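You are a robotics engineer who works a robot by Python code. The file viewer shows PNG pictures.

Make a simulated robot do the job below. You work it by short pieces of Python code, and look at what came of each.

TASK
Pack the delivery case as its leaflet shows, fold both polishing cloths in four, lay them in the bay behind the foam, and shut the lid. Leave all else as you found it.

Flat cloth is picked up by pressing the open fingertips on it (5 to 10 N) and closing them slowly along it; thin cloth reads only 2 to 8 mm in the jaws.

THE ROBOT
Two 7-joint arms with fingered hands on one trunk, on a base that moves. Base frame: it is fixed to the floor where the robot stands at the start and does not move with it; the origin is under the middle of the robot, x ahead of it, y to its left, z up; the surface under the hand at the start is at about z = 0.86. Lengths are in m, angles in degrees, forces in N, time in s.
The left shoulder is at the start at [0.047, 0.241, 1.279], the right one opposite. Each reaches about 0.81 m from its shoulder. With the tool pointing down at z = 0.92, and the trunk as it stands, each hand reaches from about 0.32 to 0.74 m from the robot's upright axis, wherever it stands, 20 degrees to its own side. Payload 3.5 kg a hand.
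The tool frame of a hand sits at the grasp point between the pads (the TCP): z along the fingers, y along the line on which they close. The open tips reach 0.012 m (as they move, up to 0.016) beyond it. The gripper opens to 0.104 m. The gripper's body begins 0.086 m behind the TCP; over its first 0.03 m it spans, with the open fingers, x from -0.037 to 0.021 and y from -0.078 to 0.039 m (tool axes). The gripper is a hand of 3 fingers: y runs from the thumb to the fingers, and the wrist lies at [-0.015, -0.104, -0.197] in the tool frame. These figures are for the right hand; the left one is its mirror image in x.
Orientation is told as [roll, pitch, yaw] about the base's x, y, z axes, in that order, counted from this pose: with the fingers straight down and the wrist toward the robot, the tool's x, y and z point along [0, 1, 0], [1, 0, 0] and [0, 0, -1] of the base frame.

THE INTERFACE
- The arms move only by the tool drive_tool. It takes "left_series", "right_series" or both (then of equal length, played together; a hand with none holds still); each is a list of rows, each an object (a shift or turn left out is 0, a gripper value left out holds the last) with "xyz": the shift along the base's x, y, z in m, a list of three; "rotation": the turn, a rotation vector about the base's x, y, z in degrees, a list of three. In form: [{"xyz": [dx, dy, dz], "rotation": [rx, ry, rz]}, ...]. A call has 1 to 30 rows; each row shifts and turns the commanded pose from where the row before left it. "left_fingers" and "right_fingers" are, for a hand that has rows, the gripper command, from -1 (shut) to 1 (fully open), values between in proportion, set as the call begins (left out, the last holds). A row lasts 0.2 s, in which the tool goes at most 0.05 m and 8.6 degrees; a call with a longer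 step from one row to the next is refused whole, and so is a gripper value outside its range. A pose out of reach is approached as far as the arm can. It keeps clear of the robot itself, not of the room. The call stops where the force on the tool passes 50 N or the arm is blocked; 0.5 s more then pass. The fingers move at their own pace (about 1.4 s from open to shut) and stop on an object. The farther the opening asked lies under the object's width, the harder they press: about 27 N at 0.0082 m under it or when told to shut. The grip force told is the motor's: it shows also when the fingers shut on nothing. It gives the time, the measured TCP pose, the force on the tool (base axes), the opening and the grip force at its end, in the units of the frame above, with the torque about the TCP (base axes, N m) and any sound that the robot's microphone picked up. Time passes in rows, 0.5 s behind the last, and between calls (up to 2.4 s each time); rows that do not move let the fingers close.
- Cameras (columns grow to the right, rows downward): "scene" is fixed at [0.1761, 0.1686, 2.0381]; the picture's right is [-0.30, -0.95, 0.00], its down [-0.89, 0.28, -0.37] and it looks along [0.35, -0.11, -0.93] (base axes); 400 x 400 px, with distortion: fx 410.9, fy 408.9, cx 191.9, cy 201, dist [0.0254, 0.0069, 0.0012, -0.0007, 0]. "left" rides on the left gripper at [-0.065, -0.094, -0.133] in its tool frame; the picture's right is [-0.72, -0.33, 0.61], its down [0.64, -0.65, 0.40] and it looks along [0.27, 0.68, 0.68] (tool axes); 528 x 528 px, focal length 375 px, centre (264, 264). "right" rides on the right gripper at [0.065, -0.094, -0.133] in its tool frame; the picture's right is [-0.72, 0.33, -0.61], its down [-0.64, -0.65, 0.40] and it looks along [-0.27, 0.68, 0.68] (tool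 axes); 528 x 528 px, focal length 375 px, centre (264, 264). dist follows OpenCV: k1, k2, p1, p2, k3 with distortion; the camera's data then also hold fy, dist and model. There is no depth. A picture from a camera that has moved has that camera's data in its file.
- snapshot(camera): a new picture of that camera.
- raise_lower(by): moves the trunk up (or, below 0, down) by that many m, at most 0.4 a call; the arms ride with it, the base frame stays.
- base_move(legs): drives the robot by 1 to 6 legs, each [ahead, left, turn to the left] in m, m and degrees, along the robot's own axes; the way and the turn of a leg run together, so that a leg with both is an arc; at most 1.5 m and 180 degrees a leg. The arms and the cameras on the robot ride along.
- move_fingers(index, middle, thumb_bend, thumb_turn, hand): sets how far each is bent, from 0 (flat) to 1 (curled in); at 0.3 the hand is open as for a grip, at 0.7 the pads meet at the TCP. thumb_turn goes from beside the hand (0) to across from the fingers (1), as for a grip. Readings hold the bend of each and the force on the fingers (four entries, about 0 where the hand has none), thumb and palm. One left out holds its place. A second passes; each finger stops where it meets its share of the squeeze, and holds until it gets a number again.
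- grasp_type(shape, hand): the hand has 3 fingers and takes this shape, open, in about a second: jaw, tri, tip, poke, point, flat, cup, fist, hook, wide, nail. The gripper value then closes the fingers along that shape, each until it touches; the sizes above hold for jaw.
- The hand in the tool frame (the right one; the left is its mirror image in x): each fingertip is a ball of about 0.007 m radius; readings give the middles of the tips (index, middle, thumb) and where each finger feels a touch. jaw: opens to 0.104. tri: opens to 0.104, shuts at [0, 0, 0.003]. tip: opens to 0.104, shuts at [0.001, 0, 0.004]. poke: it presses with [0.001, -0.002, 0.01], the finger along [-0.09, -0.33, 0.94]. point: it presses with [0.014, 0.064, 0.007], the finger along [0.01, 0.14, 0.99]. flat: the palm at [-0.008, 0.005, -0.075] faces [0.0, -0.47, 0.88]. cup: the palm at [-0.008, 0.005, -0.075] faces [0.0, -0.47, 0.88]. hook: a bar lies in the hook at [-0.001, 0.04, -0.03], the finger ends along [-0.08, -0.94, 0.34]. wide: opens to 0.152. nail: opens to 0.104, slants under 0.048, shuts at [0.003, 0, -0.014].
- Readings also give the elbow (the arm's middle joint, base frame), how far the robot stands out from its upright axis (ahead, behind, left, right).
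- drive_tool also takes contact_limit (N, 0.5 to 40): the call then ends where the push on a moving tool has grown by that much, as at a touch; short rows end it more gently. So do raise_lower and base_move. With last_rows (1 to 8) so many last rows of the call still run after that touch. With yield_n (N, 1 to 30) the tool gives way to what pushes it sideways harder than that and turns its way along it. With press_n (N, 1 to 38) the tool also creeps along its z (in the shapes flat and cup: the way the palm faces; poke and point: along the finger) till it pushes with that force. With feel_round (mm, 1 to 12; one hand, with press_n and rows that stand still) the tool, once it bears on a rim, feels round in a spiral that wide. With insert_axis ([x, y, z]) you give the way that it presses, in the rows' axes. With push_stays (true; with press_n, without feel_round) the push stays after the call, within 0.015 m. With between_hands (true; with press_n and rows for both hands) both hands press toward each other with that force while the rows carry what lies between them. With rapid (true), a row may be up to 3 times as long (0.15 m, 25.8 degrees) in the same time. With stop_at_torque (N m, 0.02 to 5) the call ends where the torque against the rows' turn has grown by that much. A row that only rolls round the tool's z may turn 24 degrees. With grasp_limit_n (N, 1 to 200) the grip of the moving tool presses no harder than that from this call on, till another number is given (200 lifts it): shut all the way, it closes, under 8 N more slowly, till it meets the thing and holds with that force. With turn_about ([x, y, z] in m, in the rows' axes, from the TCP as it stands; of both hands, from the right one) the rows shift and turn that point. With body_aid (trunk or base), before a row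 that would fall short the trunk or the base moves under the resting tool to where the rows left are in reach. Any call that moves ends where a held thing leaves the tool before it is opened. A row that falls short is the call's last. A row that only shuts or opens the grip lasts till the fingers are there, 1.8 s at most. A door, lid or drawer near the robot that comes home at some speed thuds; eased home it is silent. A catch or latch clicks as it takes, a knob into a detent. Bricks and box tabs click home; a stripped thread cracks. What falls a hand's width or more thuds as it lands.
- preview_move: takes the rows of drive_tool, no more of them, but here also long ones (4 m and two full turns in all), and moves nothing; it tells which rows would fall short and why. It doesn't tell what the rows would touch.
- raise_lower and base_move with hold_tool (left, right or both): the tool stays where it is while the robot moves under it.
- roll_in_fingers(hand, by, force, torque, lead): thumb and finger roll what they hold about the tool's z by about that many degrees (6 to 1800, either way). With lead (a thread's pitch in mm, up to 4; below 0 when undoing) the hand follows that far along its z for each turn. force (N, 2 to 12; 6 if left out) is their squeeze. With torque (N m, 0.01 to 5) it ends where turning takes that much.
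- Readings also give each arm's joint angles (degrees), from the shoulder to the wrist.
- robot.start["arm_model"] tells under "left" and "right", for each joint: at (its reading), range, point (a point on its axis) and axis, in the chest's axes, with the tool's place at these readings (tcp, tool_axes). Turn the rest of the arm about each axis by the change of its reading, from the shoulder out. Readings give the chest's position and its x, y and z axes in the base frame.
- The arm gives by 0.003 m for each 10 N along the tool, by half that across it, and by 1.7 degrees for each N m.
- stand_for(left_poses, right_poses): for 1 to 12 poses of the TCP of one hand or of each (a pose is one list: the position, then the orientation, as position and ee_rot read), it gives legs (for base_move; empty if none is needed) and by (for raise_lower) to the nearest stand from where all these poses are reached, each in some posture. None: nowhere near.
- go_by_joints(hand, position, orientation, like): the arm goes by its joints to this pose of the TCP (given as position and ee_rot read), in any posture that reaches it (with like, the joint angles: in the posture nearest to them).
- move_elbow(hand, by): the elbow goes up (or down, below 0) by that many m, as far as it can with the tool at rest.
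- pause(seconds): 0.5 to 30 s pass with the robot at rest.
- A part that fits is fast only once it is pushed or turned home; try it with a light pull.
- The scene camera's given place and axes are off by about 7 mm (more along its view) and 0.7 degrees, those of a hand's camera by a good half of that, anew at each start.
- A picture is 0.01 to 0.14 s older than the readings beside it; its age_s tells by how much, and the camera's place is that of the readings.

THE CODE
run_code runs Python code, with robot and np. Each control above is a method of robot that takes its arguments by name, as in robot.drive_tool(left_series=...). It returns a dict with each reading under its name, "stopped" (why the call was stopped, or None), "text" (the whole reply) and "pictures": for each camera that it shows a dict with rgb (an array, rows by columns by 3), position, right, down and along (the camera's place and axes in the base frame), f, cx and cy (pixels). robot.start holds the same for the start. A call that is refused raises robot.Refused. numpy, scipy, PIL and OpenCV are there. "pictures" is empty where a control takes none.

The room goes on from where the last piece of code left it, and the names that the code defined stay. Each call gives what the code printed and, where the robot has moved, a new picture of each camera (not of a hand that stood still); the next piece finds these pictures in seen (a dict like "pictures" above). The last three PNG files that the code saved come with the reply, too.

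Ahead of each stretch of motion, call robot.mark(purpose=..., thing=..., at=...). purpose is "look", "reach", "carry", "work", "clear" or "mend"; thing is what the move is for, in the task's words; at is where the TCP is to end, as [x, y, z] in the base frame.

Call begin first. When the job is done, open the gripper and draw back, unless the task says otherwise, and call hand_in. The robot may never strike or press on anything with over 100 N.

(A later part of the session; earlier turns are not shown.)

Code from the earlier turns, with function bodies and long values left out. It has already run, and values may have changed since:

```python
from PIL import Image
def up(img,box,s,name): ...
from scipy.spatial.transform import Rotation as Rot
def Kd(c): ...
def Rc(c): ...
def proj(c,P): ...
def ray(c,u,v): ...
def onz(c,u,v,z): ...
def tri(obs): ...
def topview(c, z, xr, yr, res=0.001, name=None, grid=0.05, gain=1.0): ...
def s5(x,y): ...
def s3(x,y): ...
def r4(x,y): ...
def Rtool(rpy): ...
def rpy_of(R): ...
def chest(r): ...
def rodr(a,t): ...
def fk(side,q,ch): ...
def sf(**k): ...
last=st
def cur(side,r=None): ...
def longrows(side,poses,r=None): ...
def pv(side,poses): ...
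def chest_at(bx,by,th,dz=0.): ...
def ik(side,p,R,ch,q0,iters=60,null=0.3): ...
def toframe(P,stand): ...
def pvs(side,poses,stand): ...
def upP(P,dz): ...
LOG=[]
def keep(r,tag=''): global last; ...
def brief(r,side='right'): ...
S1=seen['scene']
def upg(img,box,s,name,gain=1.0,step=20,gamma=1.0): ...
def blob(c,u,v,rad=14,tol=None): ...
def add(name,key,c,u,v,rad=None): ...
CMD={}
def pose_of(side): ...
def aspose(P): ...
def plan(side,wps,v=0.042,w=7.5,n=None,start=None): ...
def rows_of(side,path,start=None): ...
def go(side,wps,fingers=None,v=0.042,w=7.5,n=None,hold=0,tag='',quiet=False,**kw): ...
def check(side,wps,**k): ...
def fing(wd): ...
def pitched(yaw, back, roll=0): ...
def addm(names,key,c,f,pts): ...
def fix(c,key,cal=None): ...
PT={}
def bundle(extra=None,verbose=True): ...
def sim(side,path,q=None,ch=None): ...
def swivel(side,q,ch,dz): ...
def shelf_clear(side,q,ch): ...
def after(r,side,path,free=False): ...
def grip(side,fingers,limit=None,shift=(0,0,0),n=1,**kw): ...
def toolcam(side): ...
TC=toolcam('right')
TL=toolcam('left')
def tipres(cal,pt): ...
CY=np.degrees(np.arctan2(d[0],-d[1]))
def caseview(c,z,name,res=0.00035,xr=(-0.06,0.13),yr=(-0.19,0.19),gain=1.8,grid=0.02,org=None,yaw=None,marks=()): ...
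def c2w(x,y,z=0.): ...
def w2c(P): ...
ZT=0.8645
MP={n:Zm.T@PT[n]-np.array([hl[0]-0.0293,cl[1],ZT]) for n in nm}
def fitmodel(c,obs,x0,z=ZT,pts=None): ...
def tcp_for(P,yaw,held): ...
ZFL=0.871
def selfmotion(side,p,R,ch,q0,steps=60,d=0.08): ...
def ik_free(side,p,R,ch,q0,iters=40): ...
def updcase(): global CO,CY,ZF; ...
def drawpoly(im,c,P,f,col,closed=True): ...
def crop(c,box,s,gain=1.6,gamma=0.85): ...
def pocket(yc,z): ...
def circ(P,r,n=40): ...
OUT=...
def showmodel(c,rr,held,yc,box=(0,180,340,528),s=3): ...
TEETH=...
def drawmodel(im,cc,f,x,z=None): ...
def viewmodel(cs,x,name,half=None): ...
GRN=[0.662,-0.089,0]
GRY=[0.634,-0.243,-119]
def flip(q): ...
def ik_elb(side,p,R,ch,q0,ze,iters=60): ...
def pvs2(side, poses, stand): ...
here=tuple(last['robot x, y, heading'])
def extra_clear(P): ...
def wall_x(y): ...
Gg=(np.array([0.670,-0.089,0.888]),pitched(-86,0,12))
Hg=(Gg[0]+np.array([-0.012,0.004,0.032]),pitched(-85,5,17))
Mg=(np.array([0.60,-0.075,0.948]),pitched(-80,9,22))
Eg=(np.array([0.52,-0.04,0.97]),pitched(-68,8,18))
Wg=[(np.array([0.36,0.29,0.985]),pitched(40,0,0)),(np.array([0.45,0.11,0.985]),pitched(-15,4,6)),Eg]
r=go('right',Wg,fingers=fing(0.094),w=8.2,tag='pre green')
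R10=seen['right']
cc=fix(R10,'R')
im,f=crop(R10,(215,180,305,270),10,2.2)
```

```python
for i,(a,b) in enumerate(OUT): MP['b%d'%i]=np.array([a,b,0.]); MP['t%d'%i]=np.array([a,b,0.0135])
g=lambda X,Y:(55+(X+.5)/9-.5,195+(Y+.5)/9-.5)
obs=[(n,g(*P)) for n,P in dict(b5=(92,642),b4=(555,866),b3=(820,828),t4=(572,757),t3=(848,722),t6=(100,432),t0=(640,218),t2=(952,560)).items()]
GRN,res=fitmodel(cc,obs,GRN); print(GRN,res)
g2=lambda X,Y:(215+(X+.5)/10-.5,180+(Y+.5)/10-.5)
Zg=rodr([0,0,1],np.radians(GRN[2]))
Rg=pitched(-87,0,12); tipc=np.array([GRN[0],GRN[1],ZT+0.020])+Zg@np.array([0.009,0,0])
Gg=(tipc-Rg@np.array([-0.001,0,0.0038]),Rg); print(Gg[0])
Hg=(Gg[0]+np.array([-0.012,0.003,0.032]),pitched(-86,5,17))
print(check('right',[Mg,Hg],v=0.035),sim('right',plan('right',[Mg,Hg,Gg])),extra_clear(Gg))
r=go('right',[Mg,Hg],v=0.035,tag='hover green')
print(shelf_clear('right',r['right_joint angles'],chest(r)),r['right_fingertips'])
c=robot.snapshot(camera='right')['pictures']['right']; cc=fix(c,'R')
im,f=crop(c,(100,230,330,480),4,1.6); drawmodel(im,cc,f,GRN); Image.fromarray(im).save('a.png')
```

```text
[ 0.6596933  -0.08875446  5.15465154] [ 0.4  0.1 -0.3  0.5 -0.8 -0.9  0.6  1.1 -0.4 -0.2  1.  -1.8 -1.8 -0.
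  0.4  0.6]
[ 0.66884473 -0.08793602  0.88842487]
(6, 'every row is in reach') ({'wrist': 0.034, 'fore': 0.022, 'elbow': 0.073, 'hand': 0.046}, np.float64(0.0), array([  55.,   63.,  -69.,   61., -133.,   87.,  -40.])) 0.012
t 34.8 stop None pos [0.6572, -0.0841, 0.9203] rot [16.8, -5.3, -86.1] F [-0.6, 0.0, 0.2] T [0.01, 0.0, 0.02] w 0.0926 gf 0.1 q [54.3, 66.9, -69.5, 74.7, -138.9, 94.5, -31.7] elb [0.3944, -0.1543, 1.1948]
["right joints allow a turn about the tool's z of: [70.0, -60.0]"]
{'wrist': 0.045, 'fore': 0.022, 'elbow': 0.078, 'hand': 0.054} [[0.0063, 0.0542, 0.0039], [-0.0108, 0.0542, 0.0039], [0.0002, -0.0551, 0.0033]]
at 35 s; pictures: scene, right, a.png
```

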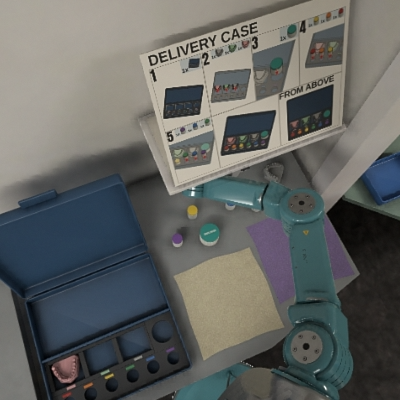

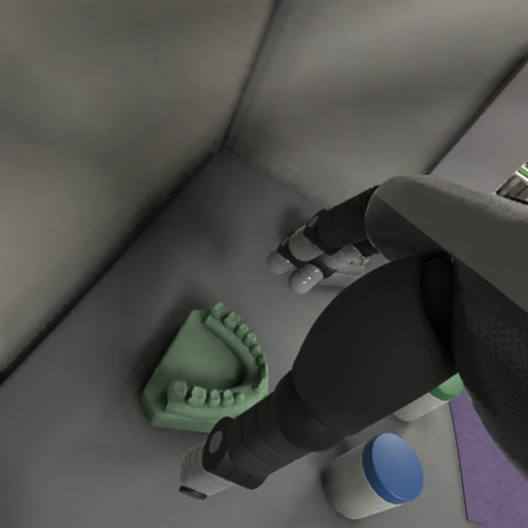

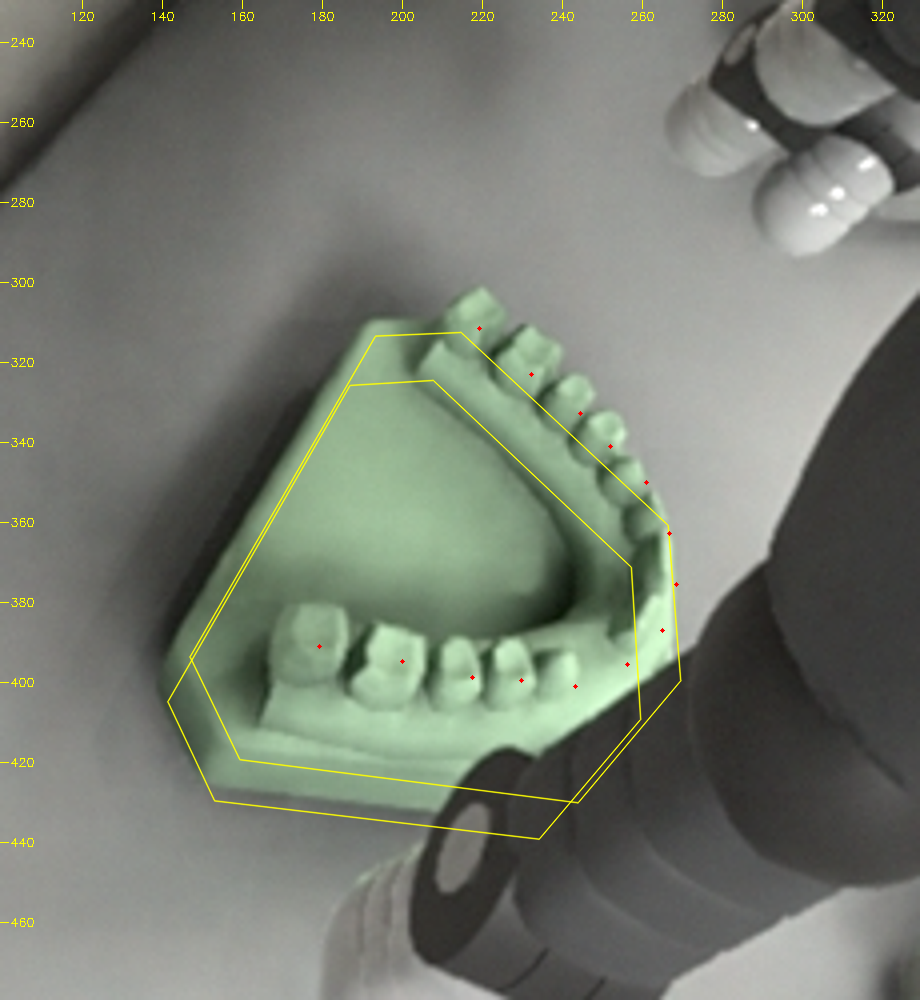

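```python
for i,(a,b) in enumerate(TEETH): MP['L%d'%i]=np.array([a,b,0.0275]); MP['R%d'%i]=np.array([a,-b,0.0275])
g=lambda X,Y:(100+(X+.5)/4-.5,230+(Y+.5)/4-.5)
obs=[(n,g(*P)) for n,P in dict(L0=(312,632),L1=(392,658),L2=(458,665),L3=(512,668),L4=(563,675),R0=(480,308),R1=(536,345),R2=(576,392),R3=(606,428),t0=(372,320),b6=(160,672),b5=(212,790)).items()]
GRN,res=fitmodel(cc,obs,GRN); print(GRN,res)
Zg=rodr([0,0,1],np.radians(GRN[2])); tipc=np.array([GRN[0],GRN[1],ZT+0.020])+Zg@np.array([0.009,0,0])
Gg=(tipc-Rg@np.array([-0.001,0,0.0038]),Rg); print(Gg[0])
r=go('right',[Gg],v=0.015,w=4,tag='at green',contact_limit=6)
print(shelf_clear('right',r['right_joint angles'],chest(r)))
if not r['stopped']:
    r=grip('right',-1,14)
```

```text
[ 0.66124522 -0.08987864  4.50268648] [-0.2 -0.9  0.4 -3.4  1.3 -0.7  0.2 -0.6  0.9 -0.7 -0.9  2.3 -2.1  4.6
 -0.2  2.7 -0.2  1.9  0.1  1.1  0.3  2.9 -1.4 -1.9]
[ 0.67040527 -0.08916224  0.88842487]
t 36.6 stop None pos [0.6721, -0.0874, 0.8892] rot [12.3, 0.1, -86.9] F [-0.3, -0.6, -0.1] T [-0.04, -0.01, -0.01] w 0.0926 gf 0.1 q [54.0, 62.9, -68.1, 61.5, -133.9, 86.7, -39.6] elb [0.3944, -0.1376, 1.1855]
["right joints allow a turn about the tool's z of: [30.0, -80.0]"]
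{'wrist': 0.062, 'fore': 0.028, 'elbow': 0.074, 'hand': 0.07}
t 38.5 stop None pos [0.672, -0.0874, 0.8891] rot [12.3, 0.0, -86.9] F [0.2, 1.1, 1.1] T [0.02, -0.02, 0.03] w 0.0535 gf 14.1 q [54.0, 62.9, -68.1, 61.6, -133.9, 86.7, -39.5] elb [0.3944, -0.1376, 1.1855]
  tips [[0.0055, 0.0345, 0.0041], [-0.0111, 0.0308, 0.0031], [0.0001, -0.0354, 0.003]] ff [3.6, 0.9, 0.1, 0.0, 4.5, 0.0] ["right joints allow a turn about the tool's z of: [30.0, -80.0]"] {'right_touch': [[0.0074, 0.0295, 0.0046], [-0.0103, 0.0248, 0.0043], [0.0022, -0.0309, 0.0027]]}
at 39 s; pictures: scene, right
```

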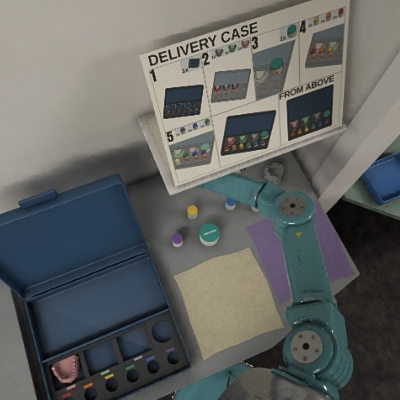

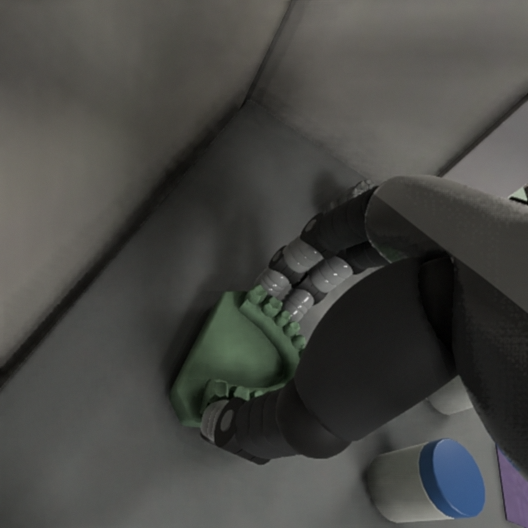

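```python
R11=seen['right']; cc=fix(R11,'R')
im,f=crop(R11,(150,260,330,450),5,2.2); drawmodel(im,cc,f,GRN); Image.fromarray(im).save('a.png')
```

```text
at 39 s; pictures: a.png
```

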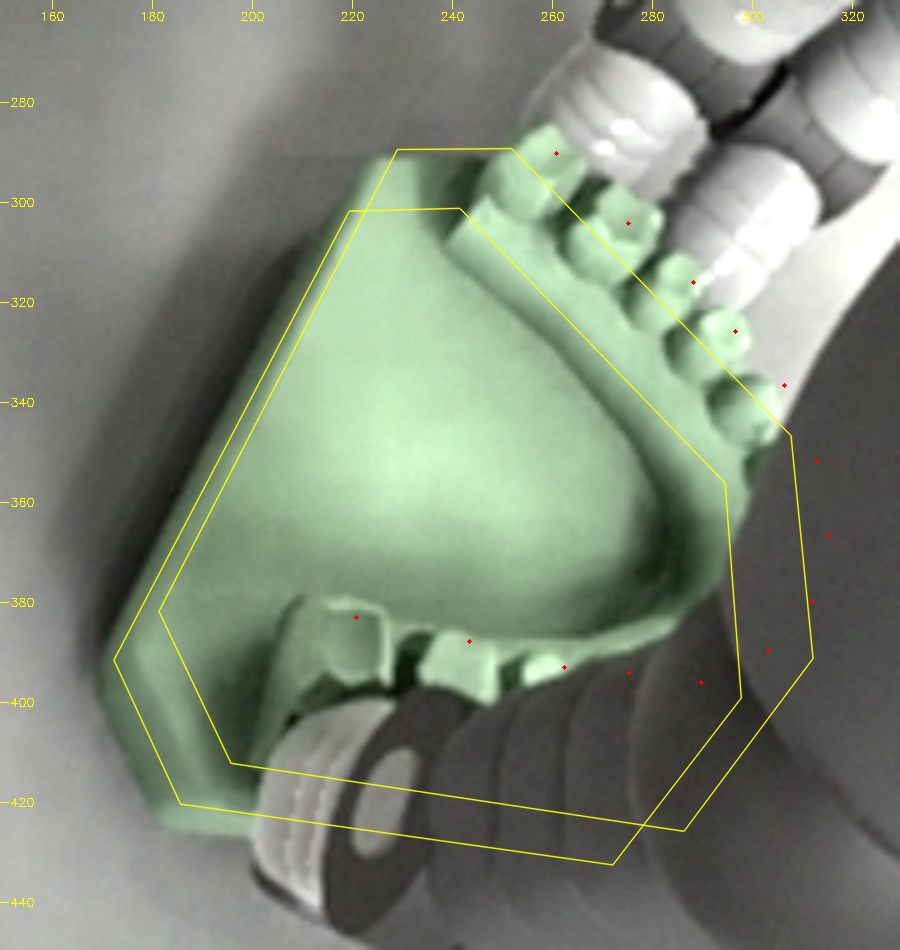

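```python
g=lambda X,Y:(150+(X+.5)/5-.5,260+(Y+.5)/5-.5)
obs=[(n,g(*P)) for n,P in dict(t0=(372,160),b6=(97,680),b5=(160,830),L0=(353,635),R0=(548,157),R1=(626,218),R2=(685,278),R3=(730,334),L1=(460,660)).items()]
x,res=fitmodel(cc,obs,GRN); print(x,res)
p,R=cur('right'); held=(R.T@(np.array([x[0],x[1],ZT])-p),R.T@rodr([0,0,1],np.radians(x[2])))
Q=tcp_for(c2w(0.051,0.0353,ZFL),CY,held); print(Q[0].round(4),rpy_of(Q[1]).round(1))
W=[(p+np.array([-0.003,0,0.022]),pitched(-87,2,14)),(np.array([0.635,-0.08,0.95]),pitched(-85,8,20)),(np.array([0.53,-0.04,0.968]),pitched(-84,6,18)),(np.array([0.41,0.12,0.97]),pitched(-84,0,13)),(Q[0]+np.array([0.025,-0.05,0.055]),Q[1]),(Q[0]+np.array([0,0,0.034]),Q[1])]
print(check('right',W,v=0.038),sim('right',plan('right',W)))
path=plan('right',W,v=0.01)
low=[]
for P,RR in path:
    Pm=P+RR@held[0]; Rm=RR@held[1]; pts=np.array([Pm+Rm@np.array([a,b,0]) for a,b in OUT])
    for n in('cblu','cyel','cjar','cpur','cred','cgrn'):
        if np.linalg.norm(Pm[:2]-PT[n][:2])<0.055+(0.015 if n=='cjar' else 0): low.append((round(pts[:,2].min(),3),n))
print(sorted(low)[:3])
for P in W[3:]: print((P[0]+P[1]@np.array([-0.015,-0.104,-0.197])).round(3),(P[0]+P[1]@TC['position']).round(3))
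```

```text
[ 0.66171278 -0.0885766   5.76768829] [ 1.7 -0.7  1.3 -0.1  2.7 -1.3 -0.9  0.2 -1.2  0.4 -2.2  2.1 -0.6  1.9
 -1.1  0.4  0.5 -0.5]
[0.2667 0.3868 0.8956] [ 12.3   0.  -87.4]
(20, 'every row is in reach') ({'wrist': 0.015, 'fore': 0.015, 'elbow': 0.041, 'hand': 0.026}, np.float64(0.028), array([  79.,  -16., -102.,   40.,  -97.,  112.,   14.]))
[(np.float64(0.921), 'cblu'), (np.float64(0.924), 'cblu'), (np.float64(0.927), 'cblu')]
[0.341 0.217 1.159] [0.433 0.217 1.114]
[0.23  0.438 1.14 ] [0.323 0.432 1.094]
[0.205 0.488 1.119] [0.298 0.482 1.073]
at 39 s; pictures: scene
```

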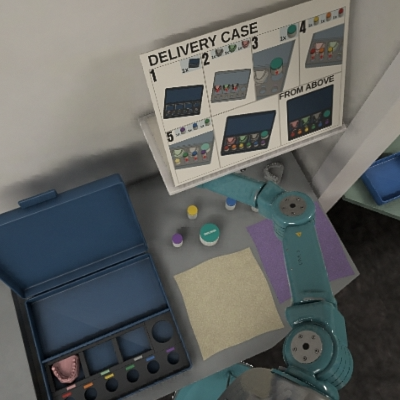

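```python
W[1]=(np.array([0.633,-0.08,0.946]),pitched(-85,9,22)); W[2]=(np.array([0.53,-0.04,0.962]),pitched(-84,7,19))
c_=check('right',W+[Q],v=0.038); print(c_,sim('right',plan('right',W[:3])))
robot.mark(purpose='carry',thing='green model',at=Q[0].tolist())
r=go('right',W,fingers=-1,v=0.038,tag='hover green pocket',grasp_limit_n=24)
print(r['right_finger forces'],r['right_fingertips'])
R12=robot.snapshot(camera='right')['pictures']['right']
showmodel(R12,last,held,0.0348,box=(40,180,380,528))
```

```text
(21, 'every row is in reach') ({'wrist': 0.025, 'fore': 0.016, 'elbow': 0.074, 'hand': 0.038}, np.float64(0.0013), array([  52.,   74.,  -70.,  112., -135.,  115.,   -9.]))
t 43.0 stop None pos [0.2653, 0.3854, 0.9274] rot [12.0, 0.1, -87.5] F [0.3, -0.2, -2.3] T [-0.04, -0.01, 0.01] w 0.0463 gf 23.6 q [79.7, -16.3, -104.2, 40.0, -94.9, 111.3, 14.6] elb [0.2355, 0.2192, 1.2015]
["right joints allow a turn about the tool's z of: [150.0, -200.0]"]
[14.7, 7.7, 0.0, 0.0, 22.0, 0.0] [[0.0048, 0.0328, 0.004], [-0.011, 0.03, 0.0036], [-0.0004, -0.0342, 0.0027]]
model in case [-1.700e-03 -7.000e-04  9.029e-01] [0.1 0.3 5.2] 5.258007670542316
at 43 s; pictures: scene, right, a.png
```

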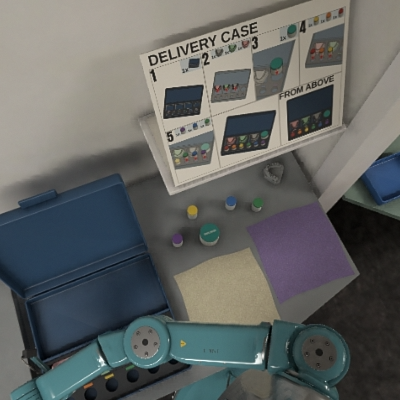

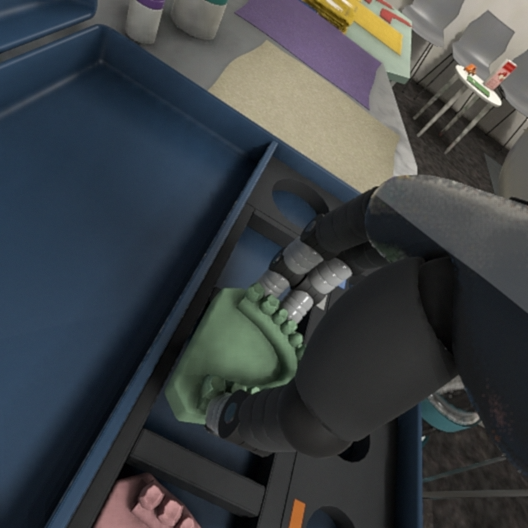

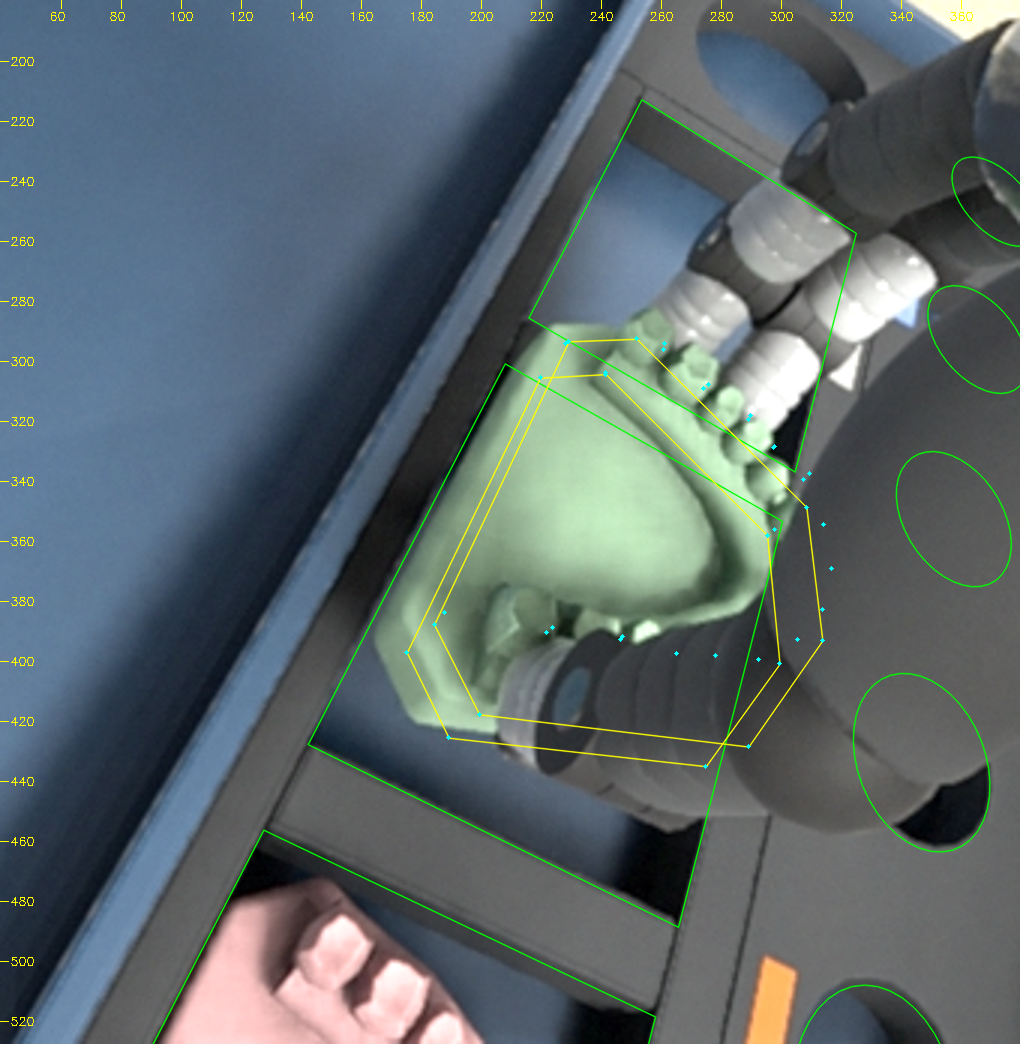

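```python
g=lambda X,Y:(40+(X+.5)/3-.5,180+(Y+.5)/3-.5)
obs=[(n,g(*P)) for n,P in dict(t0=(548,325),b6=(376,635),b5=(415,718),R0=(652,320),R1=(697,362),R2=(733,400),R3=(757,435),L0=(535,605),L1=(600,620)).items()]
p,R=cur('right'); zb=(p+R@held[0])[2]
x,res=fitmodel(fix(R12,'R'),obs,[0.257,0.385,5],z=zb); print(w2c([x[0],x[1],0]).round(4),x[2],res)
d=c2w(0.051,0.0353,zb)-np.array([x[0],x[1],zb]); print(d)
held=(R.T@(np.array([x[0],x[1],zb])-p),R.T@rodr([0,0,1],np.radians(x[2])))
CMD['right']=(p,R)
Q=tcp_for(c2w(0.051,0.0353,0.869),CY,held)
W=[(Q[0]+np.array([0,0,0.022]),Q[1]),Q]; print(check('right',W,v=0.012))
r=go('right',W,v=0.012,tag='place green',contact_limit=4)
print(r['right_finger forces'],r['right_fingertips'],r.get('right_touch'))
c=robot.snapshot(camera='right')['pictures']['right']; showmodel(c,last,held,0.0348,box=(40,180,380,528))
```

```text
[0.0531 0.0329 0.    ] 5.004503331561519 [ 1.7 -0.1  3.8 -0.9  4.5 -0.3 -1.1  2.1 -1.7  1.9 -0.6  0.9 -0.2 -1.2
 -1.1  0.3 -0.2 -0.3]
[-0.00232959  0.00215776  0.        ]
(4, 'every row is in reach')
t 45.2 stop stopped in row 4 (right hand): the force on the tool changed by as much as was asked; the commanded pose now lies on the row's line, as far along as the tool got pos [0.2626, 0.3863, 0.8986] rot [12.1, 0.2, -87.4] F [0.2, -0.7, -0.3] T [-0.03, 0.05, 0.02] w 0.0458 gf 24.4 q [75.5, -20.8, -106.8, 29.8, -97.1, 107.9, 9.8] elb [0.2088, 0.2246, 1.1833]
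["right joints allow a turn about the tool's z of: [150.0, -200.0]", "stopped in row 4 (right hand): the force on the tool changed by as much as was asked; the commanded pose now lies on the row's line, as far along as the tool got"]
[14.3, 8.6, 0.0, 0.0, 22.0, 0.0] [[0.0063, 0.0333, 0.0039], [-0.0112, 0.0286, 0.0044], [-0.0007, -0.034, 0.003]] [[0.0057, 0.0286, 0.0036], [-0.0091, 0.0262, 0.006], [-0.0003, -0.0304, 0.0026]]
model in case [-4.00e-04 -7.00e-04  8.74e-01] [ 0.1 -0.1  5.1] 5.258007670542316
at 45 s; pictures: scene, right, a.png
```

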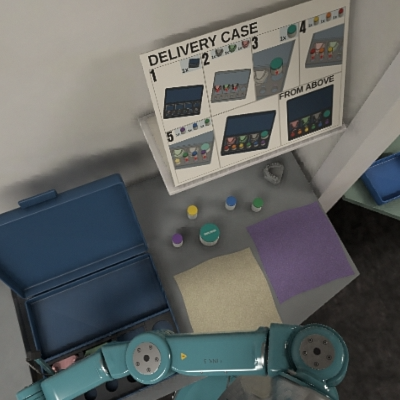

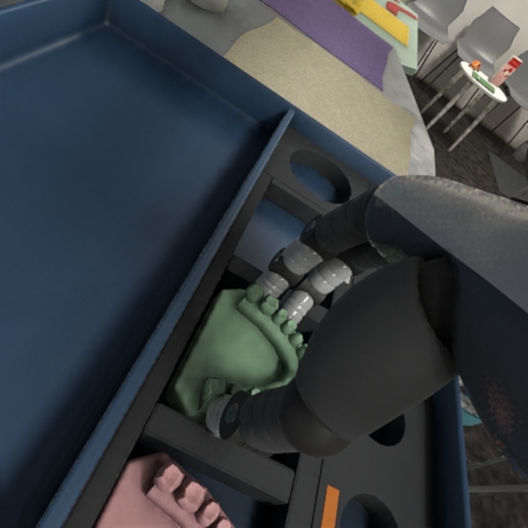

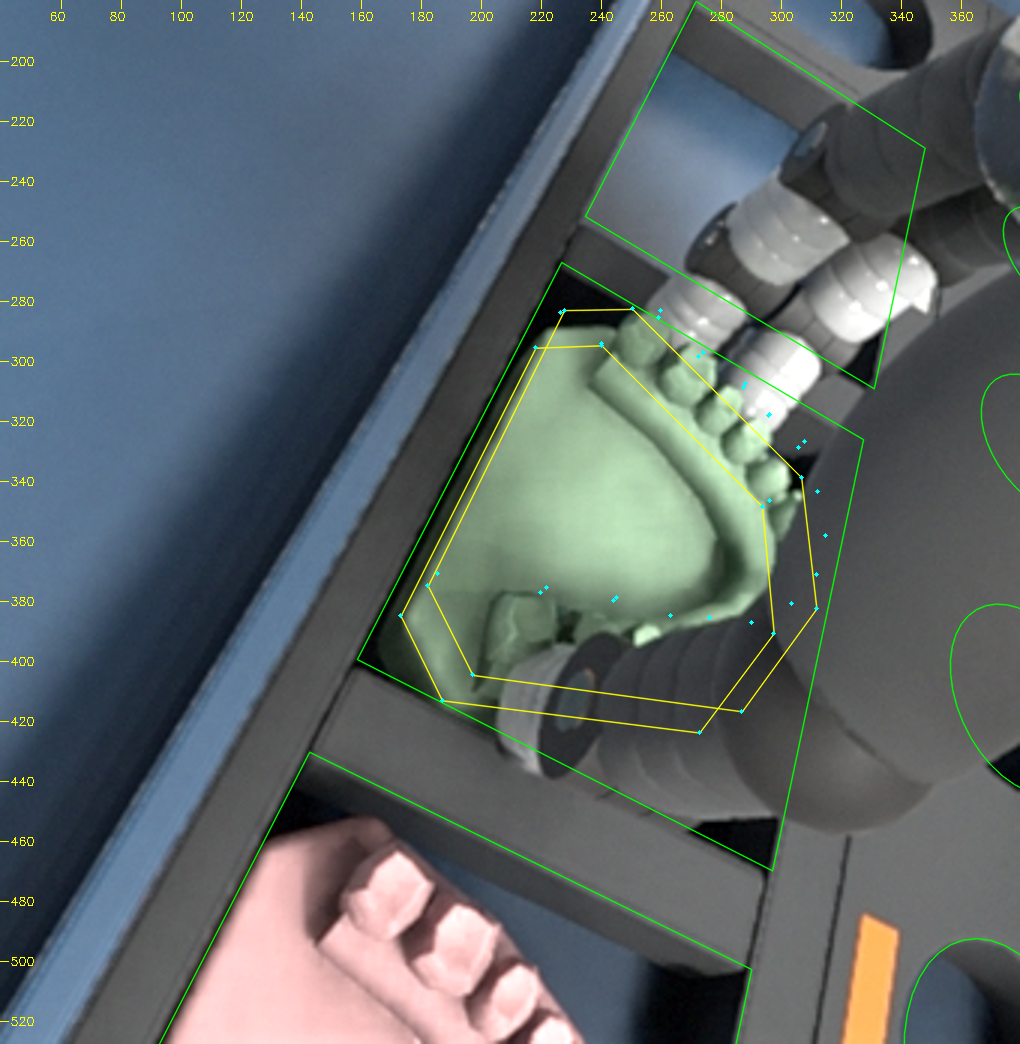

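```python
def tcp_from_cam(c,T=None):
    T=T or TC; R=Rc(c).T@Rc(T); U,_,Vt=np.linalg.svd(R); R=U@Vt
    return np.array(c['position'])-R@T['position'],R
for tag,cq,rr in(('R12',R12,LOG[-2][1]),('now',c,last),('R11',R11,LOG[-3][1])):
    p_,R_=tcp_from_cam(cq); print(tag,p_.round(4),rpy_of(R_).round(1),rr['right_position'],rr['right_ee_rot'],fk('right',rr['right_joint angles'],chest(rr))[0].round(4))
print(robot.snapshot(camera='right')['text'])
```

```text
R12 [0.2647 0.385  0.9291] [ 12.    0.1 -87.4] [0.2653, 0.3854, 0.9274] [12.0, 0.1, -87.5] [0.2643 0.3859 0.9276]
now [0.2621 0.388  0.8979] [ 12.2   0.2 -87.4] [0.2626, 0.3863, 0.8986] [12.1, 0.2, -87.4] [0.2623 0.3874 0.8975]
R11 [ 0.6691 -0.089   0.8892] [ 12.2  -0.  -86.8] [0.672, -0.0874, 0.8891] [12.3, 0.0, -86.9] [ 0.6696 -0.0884  0.8874]
taken
at 45 s; pictures: none, as the robot has not moved
```

```python
def fused(side,rr=None,c=None):
    rr=rr or last; p,R=cur(side,rr); pf,Rf,_,_=fk(side,rr[side+'_joint angles'],chest(rr))
    ps=[p,pf]; Rs=[R,Rf]
    if c is not None:
        pc,Rc_=tcp_from_cam(c,TC if side=='right' else TL); ps.append(pc); Rs.append(Rc_)
    return np.mean(ps,0),Rot.from_matrix(np.array(Rs)).mean().as_matrix()
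def camat(c,P,side='right'):
    T=TC if side=='right' else TL; p,R=P; d=dict(c); d['position']=p+R@T['position']
    for k in('right','down','along'): d[k]=R@np.array(T[k])
    return d
def snap(side='right'):
    c=robot.snapshot(camera=side)['pictures'][side]; P=fused(side,last,c)
    if side in CMD and np.linalg.norm(CMD[side][0]-P[0])<0.004:
        P=(0.65*P[0]+0.35*CMD[side][0],P[1]); CMD[side]=(P[0],CMD[side][1])
    d=camat(c,P,side); d['tcp']=P; return d
def pose_of(side):
    return CMD[side] if side in CMD else fused(side)
def after(r,side,path,free=False):
    p,R=fused(side,r)
    if r['stopped'] or free or np.linalg.norm(p-path[-1][0])>0.006: CMD.pop(side,None)
    else:
        dR=Rot.from_matrix(R@path[-1][1].T).as_rotvec()
        CMD[side]=(path[-1][0]+0.6*(p-path[-1][0]),Rot.from_rotvec(0.6*dR).as_matrix()@path[-1][1])
D=np.array([np.array(rr['right_position'])-fk('right',rr['right_joint angles'],chest(rr))[0] for t,rr in LOG]); print(D.mean(0).round(4),D.std(0).round(4))
robot.mark(purpose='clear',thing='green model',at=[0.28,0.35,0.96])
r=grip('right',fing(0.064),shift=(0,0,0.001))
p,R=pose_of('right')
r=go('right',[(p+np.array([0,0,0.022]),R),(p+np.array([0.02,-0.04,0.06]),pitched(-80,0,10))],v=0.03,tag='clear green')
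R13=snap()
```

```text
[0.0003 0.0011 0.0003] [0.0011 0.0011 0.0008]
t 45.9 stop None pos [0.2629, 0.3879, 0.8986] rot [12.1, 0.2, -87.4] F [-1.1, 0.3, 0.5] T [-0.03, 0.02, -0.01] w 0.0536 gf 0.0 q [75.6, -20.5, -106.7, 30.5, -97.0, 107.9, 10.2] elb [0.2105, 0.2244, 1.1823]
  tips [[0.0059, 0.0351, 0.0044], [-0.0111, 0.0305, 0.0039], [-0.0011, -0.0365, 0.0035]] ff [0.2, 0.2, 0.0, 0.0, 0.4, 0.0] ["right joints allow a turn about the tool's z of: [170.0, -200.0]"] {'right_touch': [None, None, [0.0011, -0.0305, 0.0032]]}
t 47.2 stop None pos [0.2829, 0.3485, 0.9581] rot [10.1, 0.1, -79.8] F [-0.1, -1.0, 0.4] T [-0.02, 0.02, -0.02] w 0.0647 gf 0.0 q [83.6, -1.5, -100.5, 67.6, -94.6, 114.6, 19.0] elb [0.3057, 0.1865, 1.2189]
["right joints allow a turn about the tool's z of: [160.0, -190.0]"]
at 47 s; pictures: scene, right
```

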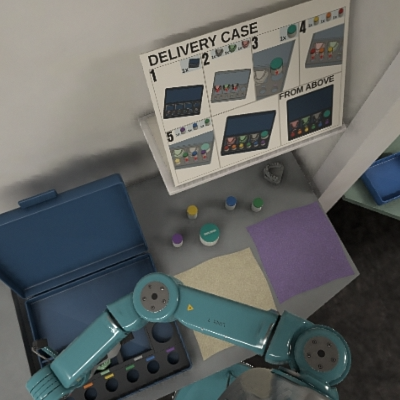

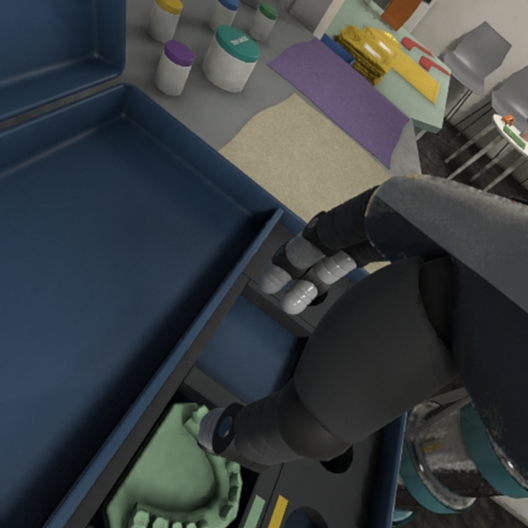

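```python
g=lambda X,Y:(215+(X+.5)/10-.5,180+(Y+.5)/10-.5)
obs=[(n,g(*P)) for n,P in dict(b2=(290,650),t2=(337,548),R1=(610,465),R2=(545,447),R3=(487,422),R4=(428,393),L1=(495,190),b3=(155,505)).items()]
GRY,res=fitmodel(fix(R10,'R'),obs,GRY); print(GRY,res)
def modelgrasp(x,rel=92,roll=0):
    Rg=pitched(x[2]+rel,0,roll); tipc=np.array([x[0],x[1],ZT+0.020])+rodr([0,0,1],np.radians(x[2]))@np.array([0.0075,0,0])
    return (tipc-Rg@np.array([0,0,0.0038]),Rg)
Gy=modelgrasp(GRY); yy=GRY[2]+92; print(Gy[0],yy)
uy=rodr([0,0,1],np.radians(yy))[:,0]
Hy=(Gy[0]-0.010*uy+np.array([0,0,0.03]),pitched(yy,10))
Wy=[(np.array([0.42,0.12,0.985]),pitched(-55,3,5)),(np.array([0.50,-0.09,0.975]),pitched(-35,10)),(np.array([0.57,-0.205,0.955]),pitched(yy,14))]
print(check('right',Wy+[Hy,Gy]),sim('right',plan('right',Wy+[Hy,Gy])))
Qy=c2w(0.0585,-0.0548,0.895)
print(pvs2('right',Wy+[Gy,Wy[2],(np.array([0.50,-0.06,0.975]),pitched(10,10)),(np.array([0.40,0.15,0.97]),pitched(55,3)),(Qy+np.array([0,0,0.04]),pitched(99,0)),(Qy,pitched(99,0))],here))
```

```text
[   0.63526994   -0.24211141 -119.3532299 ] [-0.9 -1.4 -0.8 -0.7  1.6  0.6  0.6  0.3  0.9  0.7  0.6  1.5 -1.8 -0.2
 -0.5 -1.7]
[ 0.63159349 -0.24864852  0.8883    ] -27.35322989627913
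(20, 'every row is in reach') ({'wrist': 0.049, 'fore': 0.048, 'elbow': 0.047, 'hand': 0.062}, np.float64(0.0), array([  96.,   98., -132.,   80., -133.,   37.,  -91.]))
right hand would fall short: row 6 (row 6: joint 5 at its end (1 is at the shoulder); short by 0.136 m and 32.0 degrees; another posture of the arm reaches the last pose; with body_aid the robot looks for a place from which the rows are in reach)
at 47 s; pictures: scene
```

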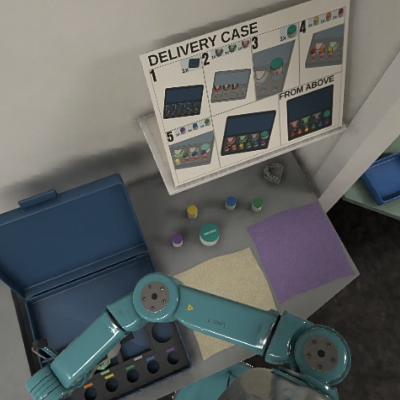

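```python
def PP(x,y,z,yaw,back=0,roll=0): return (np.array([x,y,z],float),pitched(yaw,back,roll))
for back_ in ([PP(0.585,-0.18,0.948,-25,10),PP(0.54,-0.04,0.952,-10,6),PP(0.44,0.13,0.955,25,0),PP(0.33,0.27,0.95,65,0)],
              [PP(0.585,-0.18,0.948,-25,10),PP(0.54,-0.04,0.952,-20,6),PP(0.42,0.18,0.955,-5,0),PP(0.31,0.33,0.95,50,0)],
              [PP(0.585,-0.18,0.948,-25,10),PP(0.54,-0.02,0.952,0,6),PP(0.43,0.2,0.955,45,0)]):
    print(pvs2('right',Wy+[Gy]+back_+[(Qy+np.array([0,0,0.036]),pitched(99,0)),(Qy,pitched(99,0))],here))
```

```text
every row is in reach
every row is in reach
every row is in reach
at 47 s; pictures: scene
```

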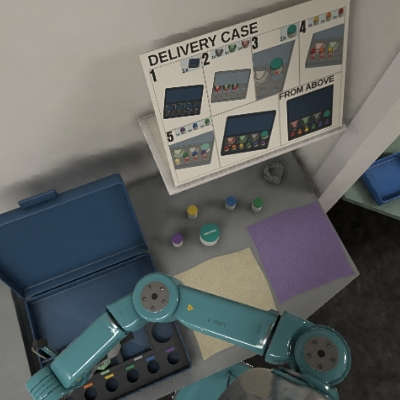

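```python
robot.mark(purpose='reach',thing='grey model',at=Gy[0].tolist())
Wy=[PP(0.43,0.13,0.975,-58,2,5),PP(0.52,-0.09,0.965,-38,9),PP(0.575,-0.205,0.952,yy,13)]
print(check('right',Wy),sim('right',plan('right',Wy+[Hy,Gy])))
r=go('right',Wy,fingers=fing(0.094),tag='pre grey')
print(shelf_clear('right',r['right_joint angles'],chest(r)),sim('right',plan('right',[Hy,Gy])),r['right_fingertips'])
R14=snap(); cc=fix(R14,'R')
viewmodel([(R14,'R')],GRY,'b.png')
u,v=proj(cc,[GRY[0],GRY[1],0.875])[0]; box=(int(u-70),int(v-70),int(u+70),int(v+70)); print(box)
im,f=crop(R14,box,7,2.0); drawmodel(im,cc,f,GRY); Image.fromarray(im).save('a.png')
```

```text
(17, 'every row is in reach') ({'wrist': 0.049, 'fore': 0.048, 'elbow': 0.046, 'hand': 0.062}, np.float64(0.0), array([  95.,   98., -131.,   80., -133.,   37.,  -90.]))
t 51.1 stop None pos [0.5751, -0.2053, 0.9503] rot [0.2, -12.9, -27.2] F [0.2, 0.6, -0.2] T [0.0, 0.02, 0.0] w 0.0946 gf 0.1 q [90.7, 111.1, -120.4, 113.0, -161.5, 61.3, -71.5] elb [0.2657, -0.313, 1.2697]
["right joints allow a turn about the tool's z of: [290.0, -170.0]"]
{'wrist': 0.067, 'fore': 0.086, 'elbow': 0.222, 'hand': 0.075} ({'wrist': 0.05, 'fore': 0.047, 'elbow': 0.161, 'hand': 0.062}, np.float64(0.0), array([  88.,   97., -125.,   80., -133.,   36.,  -89.])) [[0.0054, 0.0538, 0.0043], [-0.0108, 0.0536, 0.0039], [0.0003, -0.0542, 0.0028]]
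(140, 254, 280, 394)
at 51 s; pictures: scene, right, b.png, a.png
```

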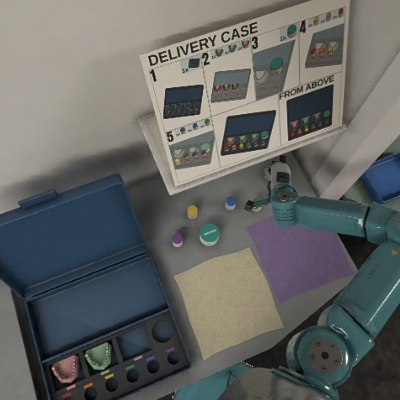

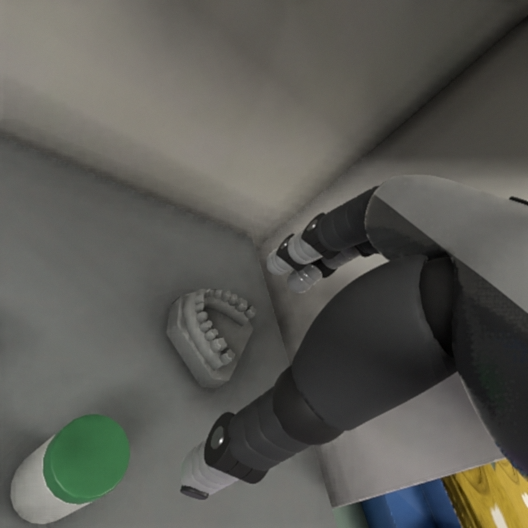

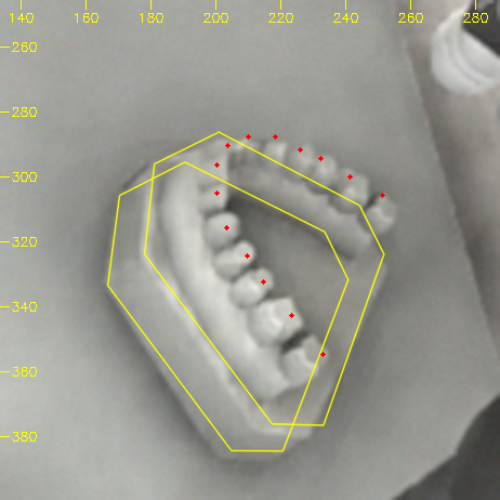

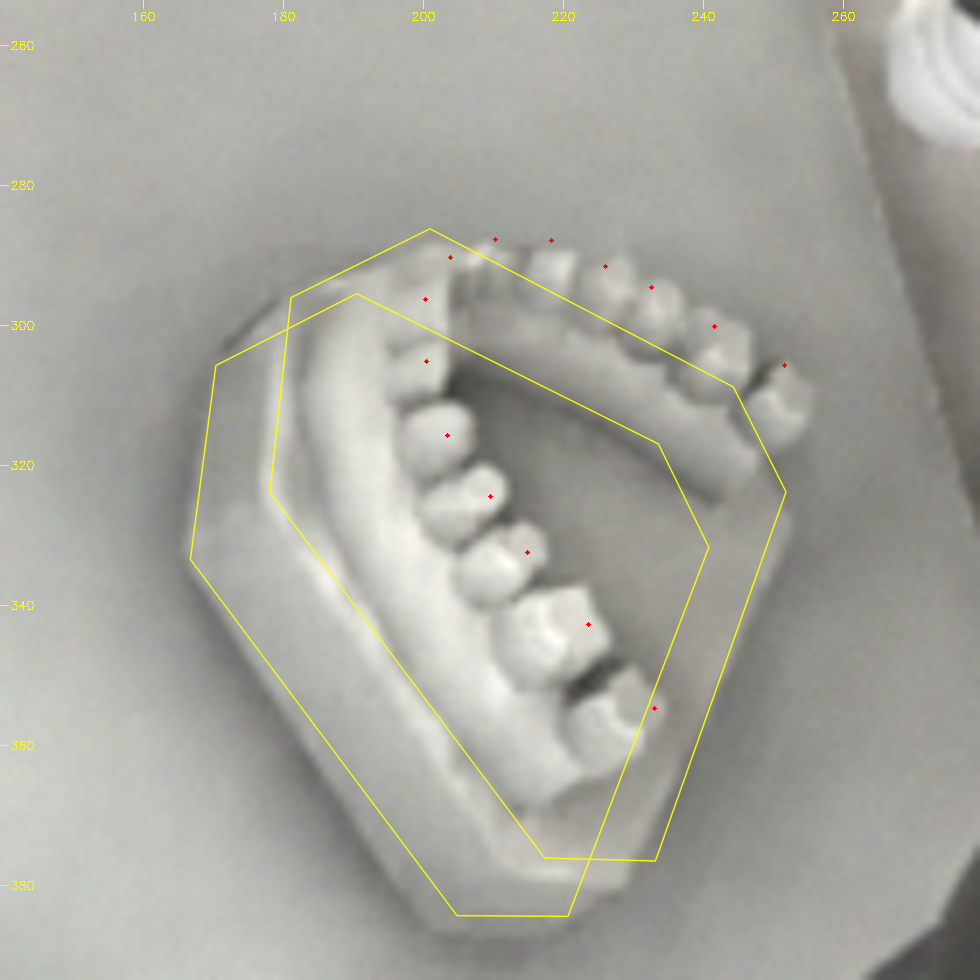

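```python
g=lambda X,Y:(140+(X+.5)/7-.5,254+(Y+.5)/7-.5)
obs=[(n,g(*P)) for n,P in dict(R0=(622,712),R1=(567,625),R2=(513,555),R3=(478,495),R4=(443,432),L0=(785,398),L1=(722,340),L2=(660,303),L3=(615,277),b2=(175,555),t2=(275,505),b1=(432,930),t1=(515,870),t0=(622,883),t6=(792,520)).items()]
GRY,res=fitmodel(cc,obs,GRY); print(GRY,res)
Gy=modelgrasp(GRY,93); yy=GRY[2]+93; uy=rodr([0,0,1],np.radians(yy))[:,0]
Hy=(Gy[0]-0.008*uy+np.array([0,0,0.028]),pitched(yy,8))
r=go('right',[Hy,Gy],v=0.024,w=5,tag='at grey')
print(Gy[0],pose_of('right')[0],shelf_clear('right',r['right_joint angles'],chest(r)))
if not r['stopped']:
    r=grip('right',-1,16)
    R15=snap(); cc=fix(R15,'R')
    im,f=crop(R15,(140,260,330,460),5,2.2); drawmodel(im,cc,f,GRY); Image.fromarray(im).save('a.png')
```

```text
[   0.63381943   -0.24141339 -123.15633132] [ 1.6  0.9  0.4  0.7 -0.1  0.  -0.1  0.3 -0.8  0.3  0.8 -0.9 -0.2  1.1
 -0.3  0.4 -0.5  0.7  0.5 -0.5 -2.4 -3.  -0.5 -0.8  0.2 -0.5  1.3 -0.7
 -0.3  0.4]
t 52.7 stop None pos [0.63, -0.2464, 0.8903] rot [0.0, 0.1, -30.1] F [0.3, 0.1, -0.2] T [-0.04, 0.01, 0.01] w 0.0946 gf 0.2 q [85.8, 96.8, -123.2, 80.6, -132.6, 38.4, -86.1] elb [0.3248, -0.2728, 1.2658]
["right joints allow a turn about the tool's z of: [80.0, -20.0]"]
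[ 0.62971749 -0.24769225  0.8883    ] [ 0.62971496 -0.24727109  0.88919324] {'wrist': 0.051, 'fore': 0.046, 'elbow': 0.16, 'hand': 0.061}
t 54.8 stop None pos [0.6301, -0.2464, 0.8907] rot [0.0, 0.0, -30.1] F [0.9, -0.8, -0.2] T [0.01, 0.0, -0.01] w 0.057 gf 6.4 q [85.9, 96.9, -123.2, 80.7, -132.8, 38.5, -85.9] elb [0.3248, -0.2728, 1.2658]
  tips [[0.006, 0.0287, 0.0037], [-0.0109, 0.0336, 0.0045], [0.0002, -0.0413, 0.0029]] ff [1.0, 0.0, 0.2, 0.1, 0.6, 0.0] ["right joints allow a turn about the tool's z of: [80.0, -20.0]"] {'right_touch': [[0.0047, 0.023, 0.0042], None, [-0.0023, -0.034, 0.0034]]}
at 55 s; pictures: scene, right, a.png
```

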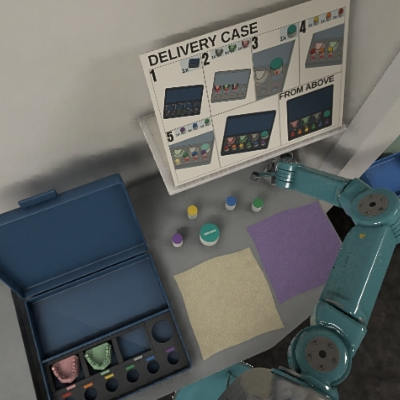

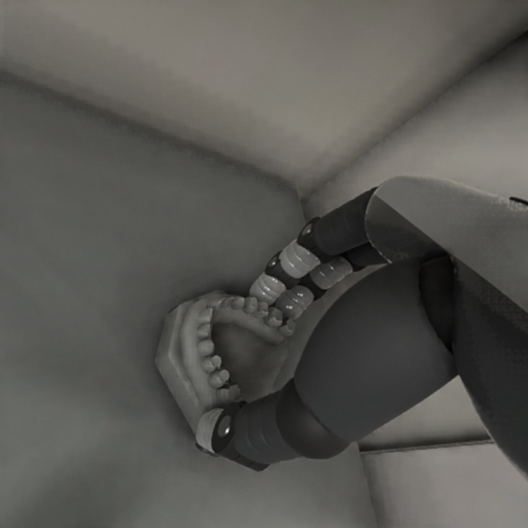

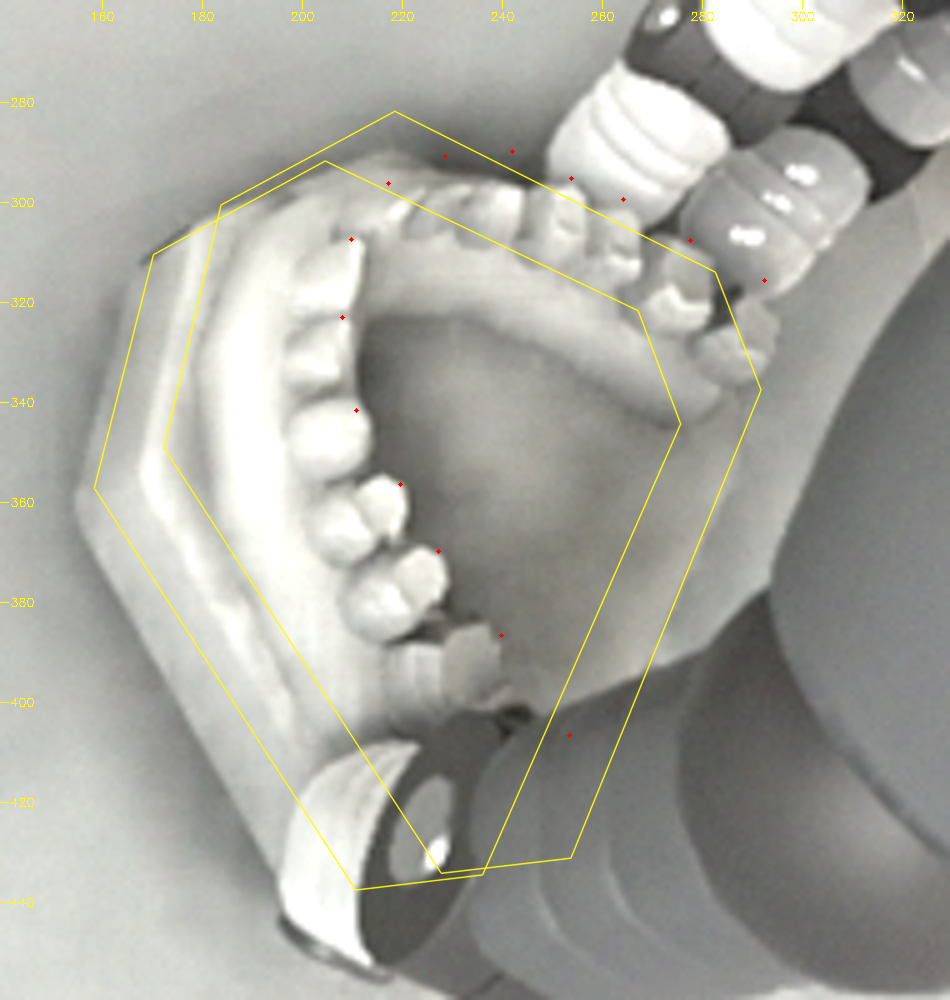

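```python
r=grip('right',-1,20)
R15=snap(); cc=fix(R15,'R')
im,f=crop(R15,(140,260,330,460),5,2.0); drawmodel(im,cc,f,GRY); Image.fromarray(im).save('a.png')
```

```text
t 55.5 stop None pos [0.6301, -0.2465, 0.8904] rot [0.0, 0.0, -30.1] F [0.3, 0.6, 1.0] T [0.01, 0.01, 0.02] w 0.0493 gf 19.6 q [85.9, 96.8, -123.2, 80.7, -132.8, 38.5, -85.9] elb [0.3248, -0.2728, 1.2658]
  tips [[0.0056, 0.0266, 0.0045], [-0.0111, 0.0311, 0.0043], [-0.0002, -0.0371, 0.0023]] ff [12.5, 6.7, 0.0, 0.0, 17.8, 0.0] ["right joints allow a turn about the tool's z of: [80.0, -20.0]"] {'right_touch': [[0.0054, 0.023, 0.0042], [-0.0127, 0.0258, 0.0037], [-0.0025, -0.033, 0.0026]]}
at 56 s; pictures: scene, right, a.png
```

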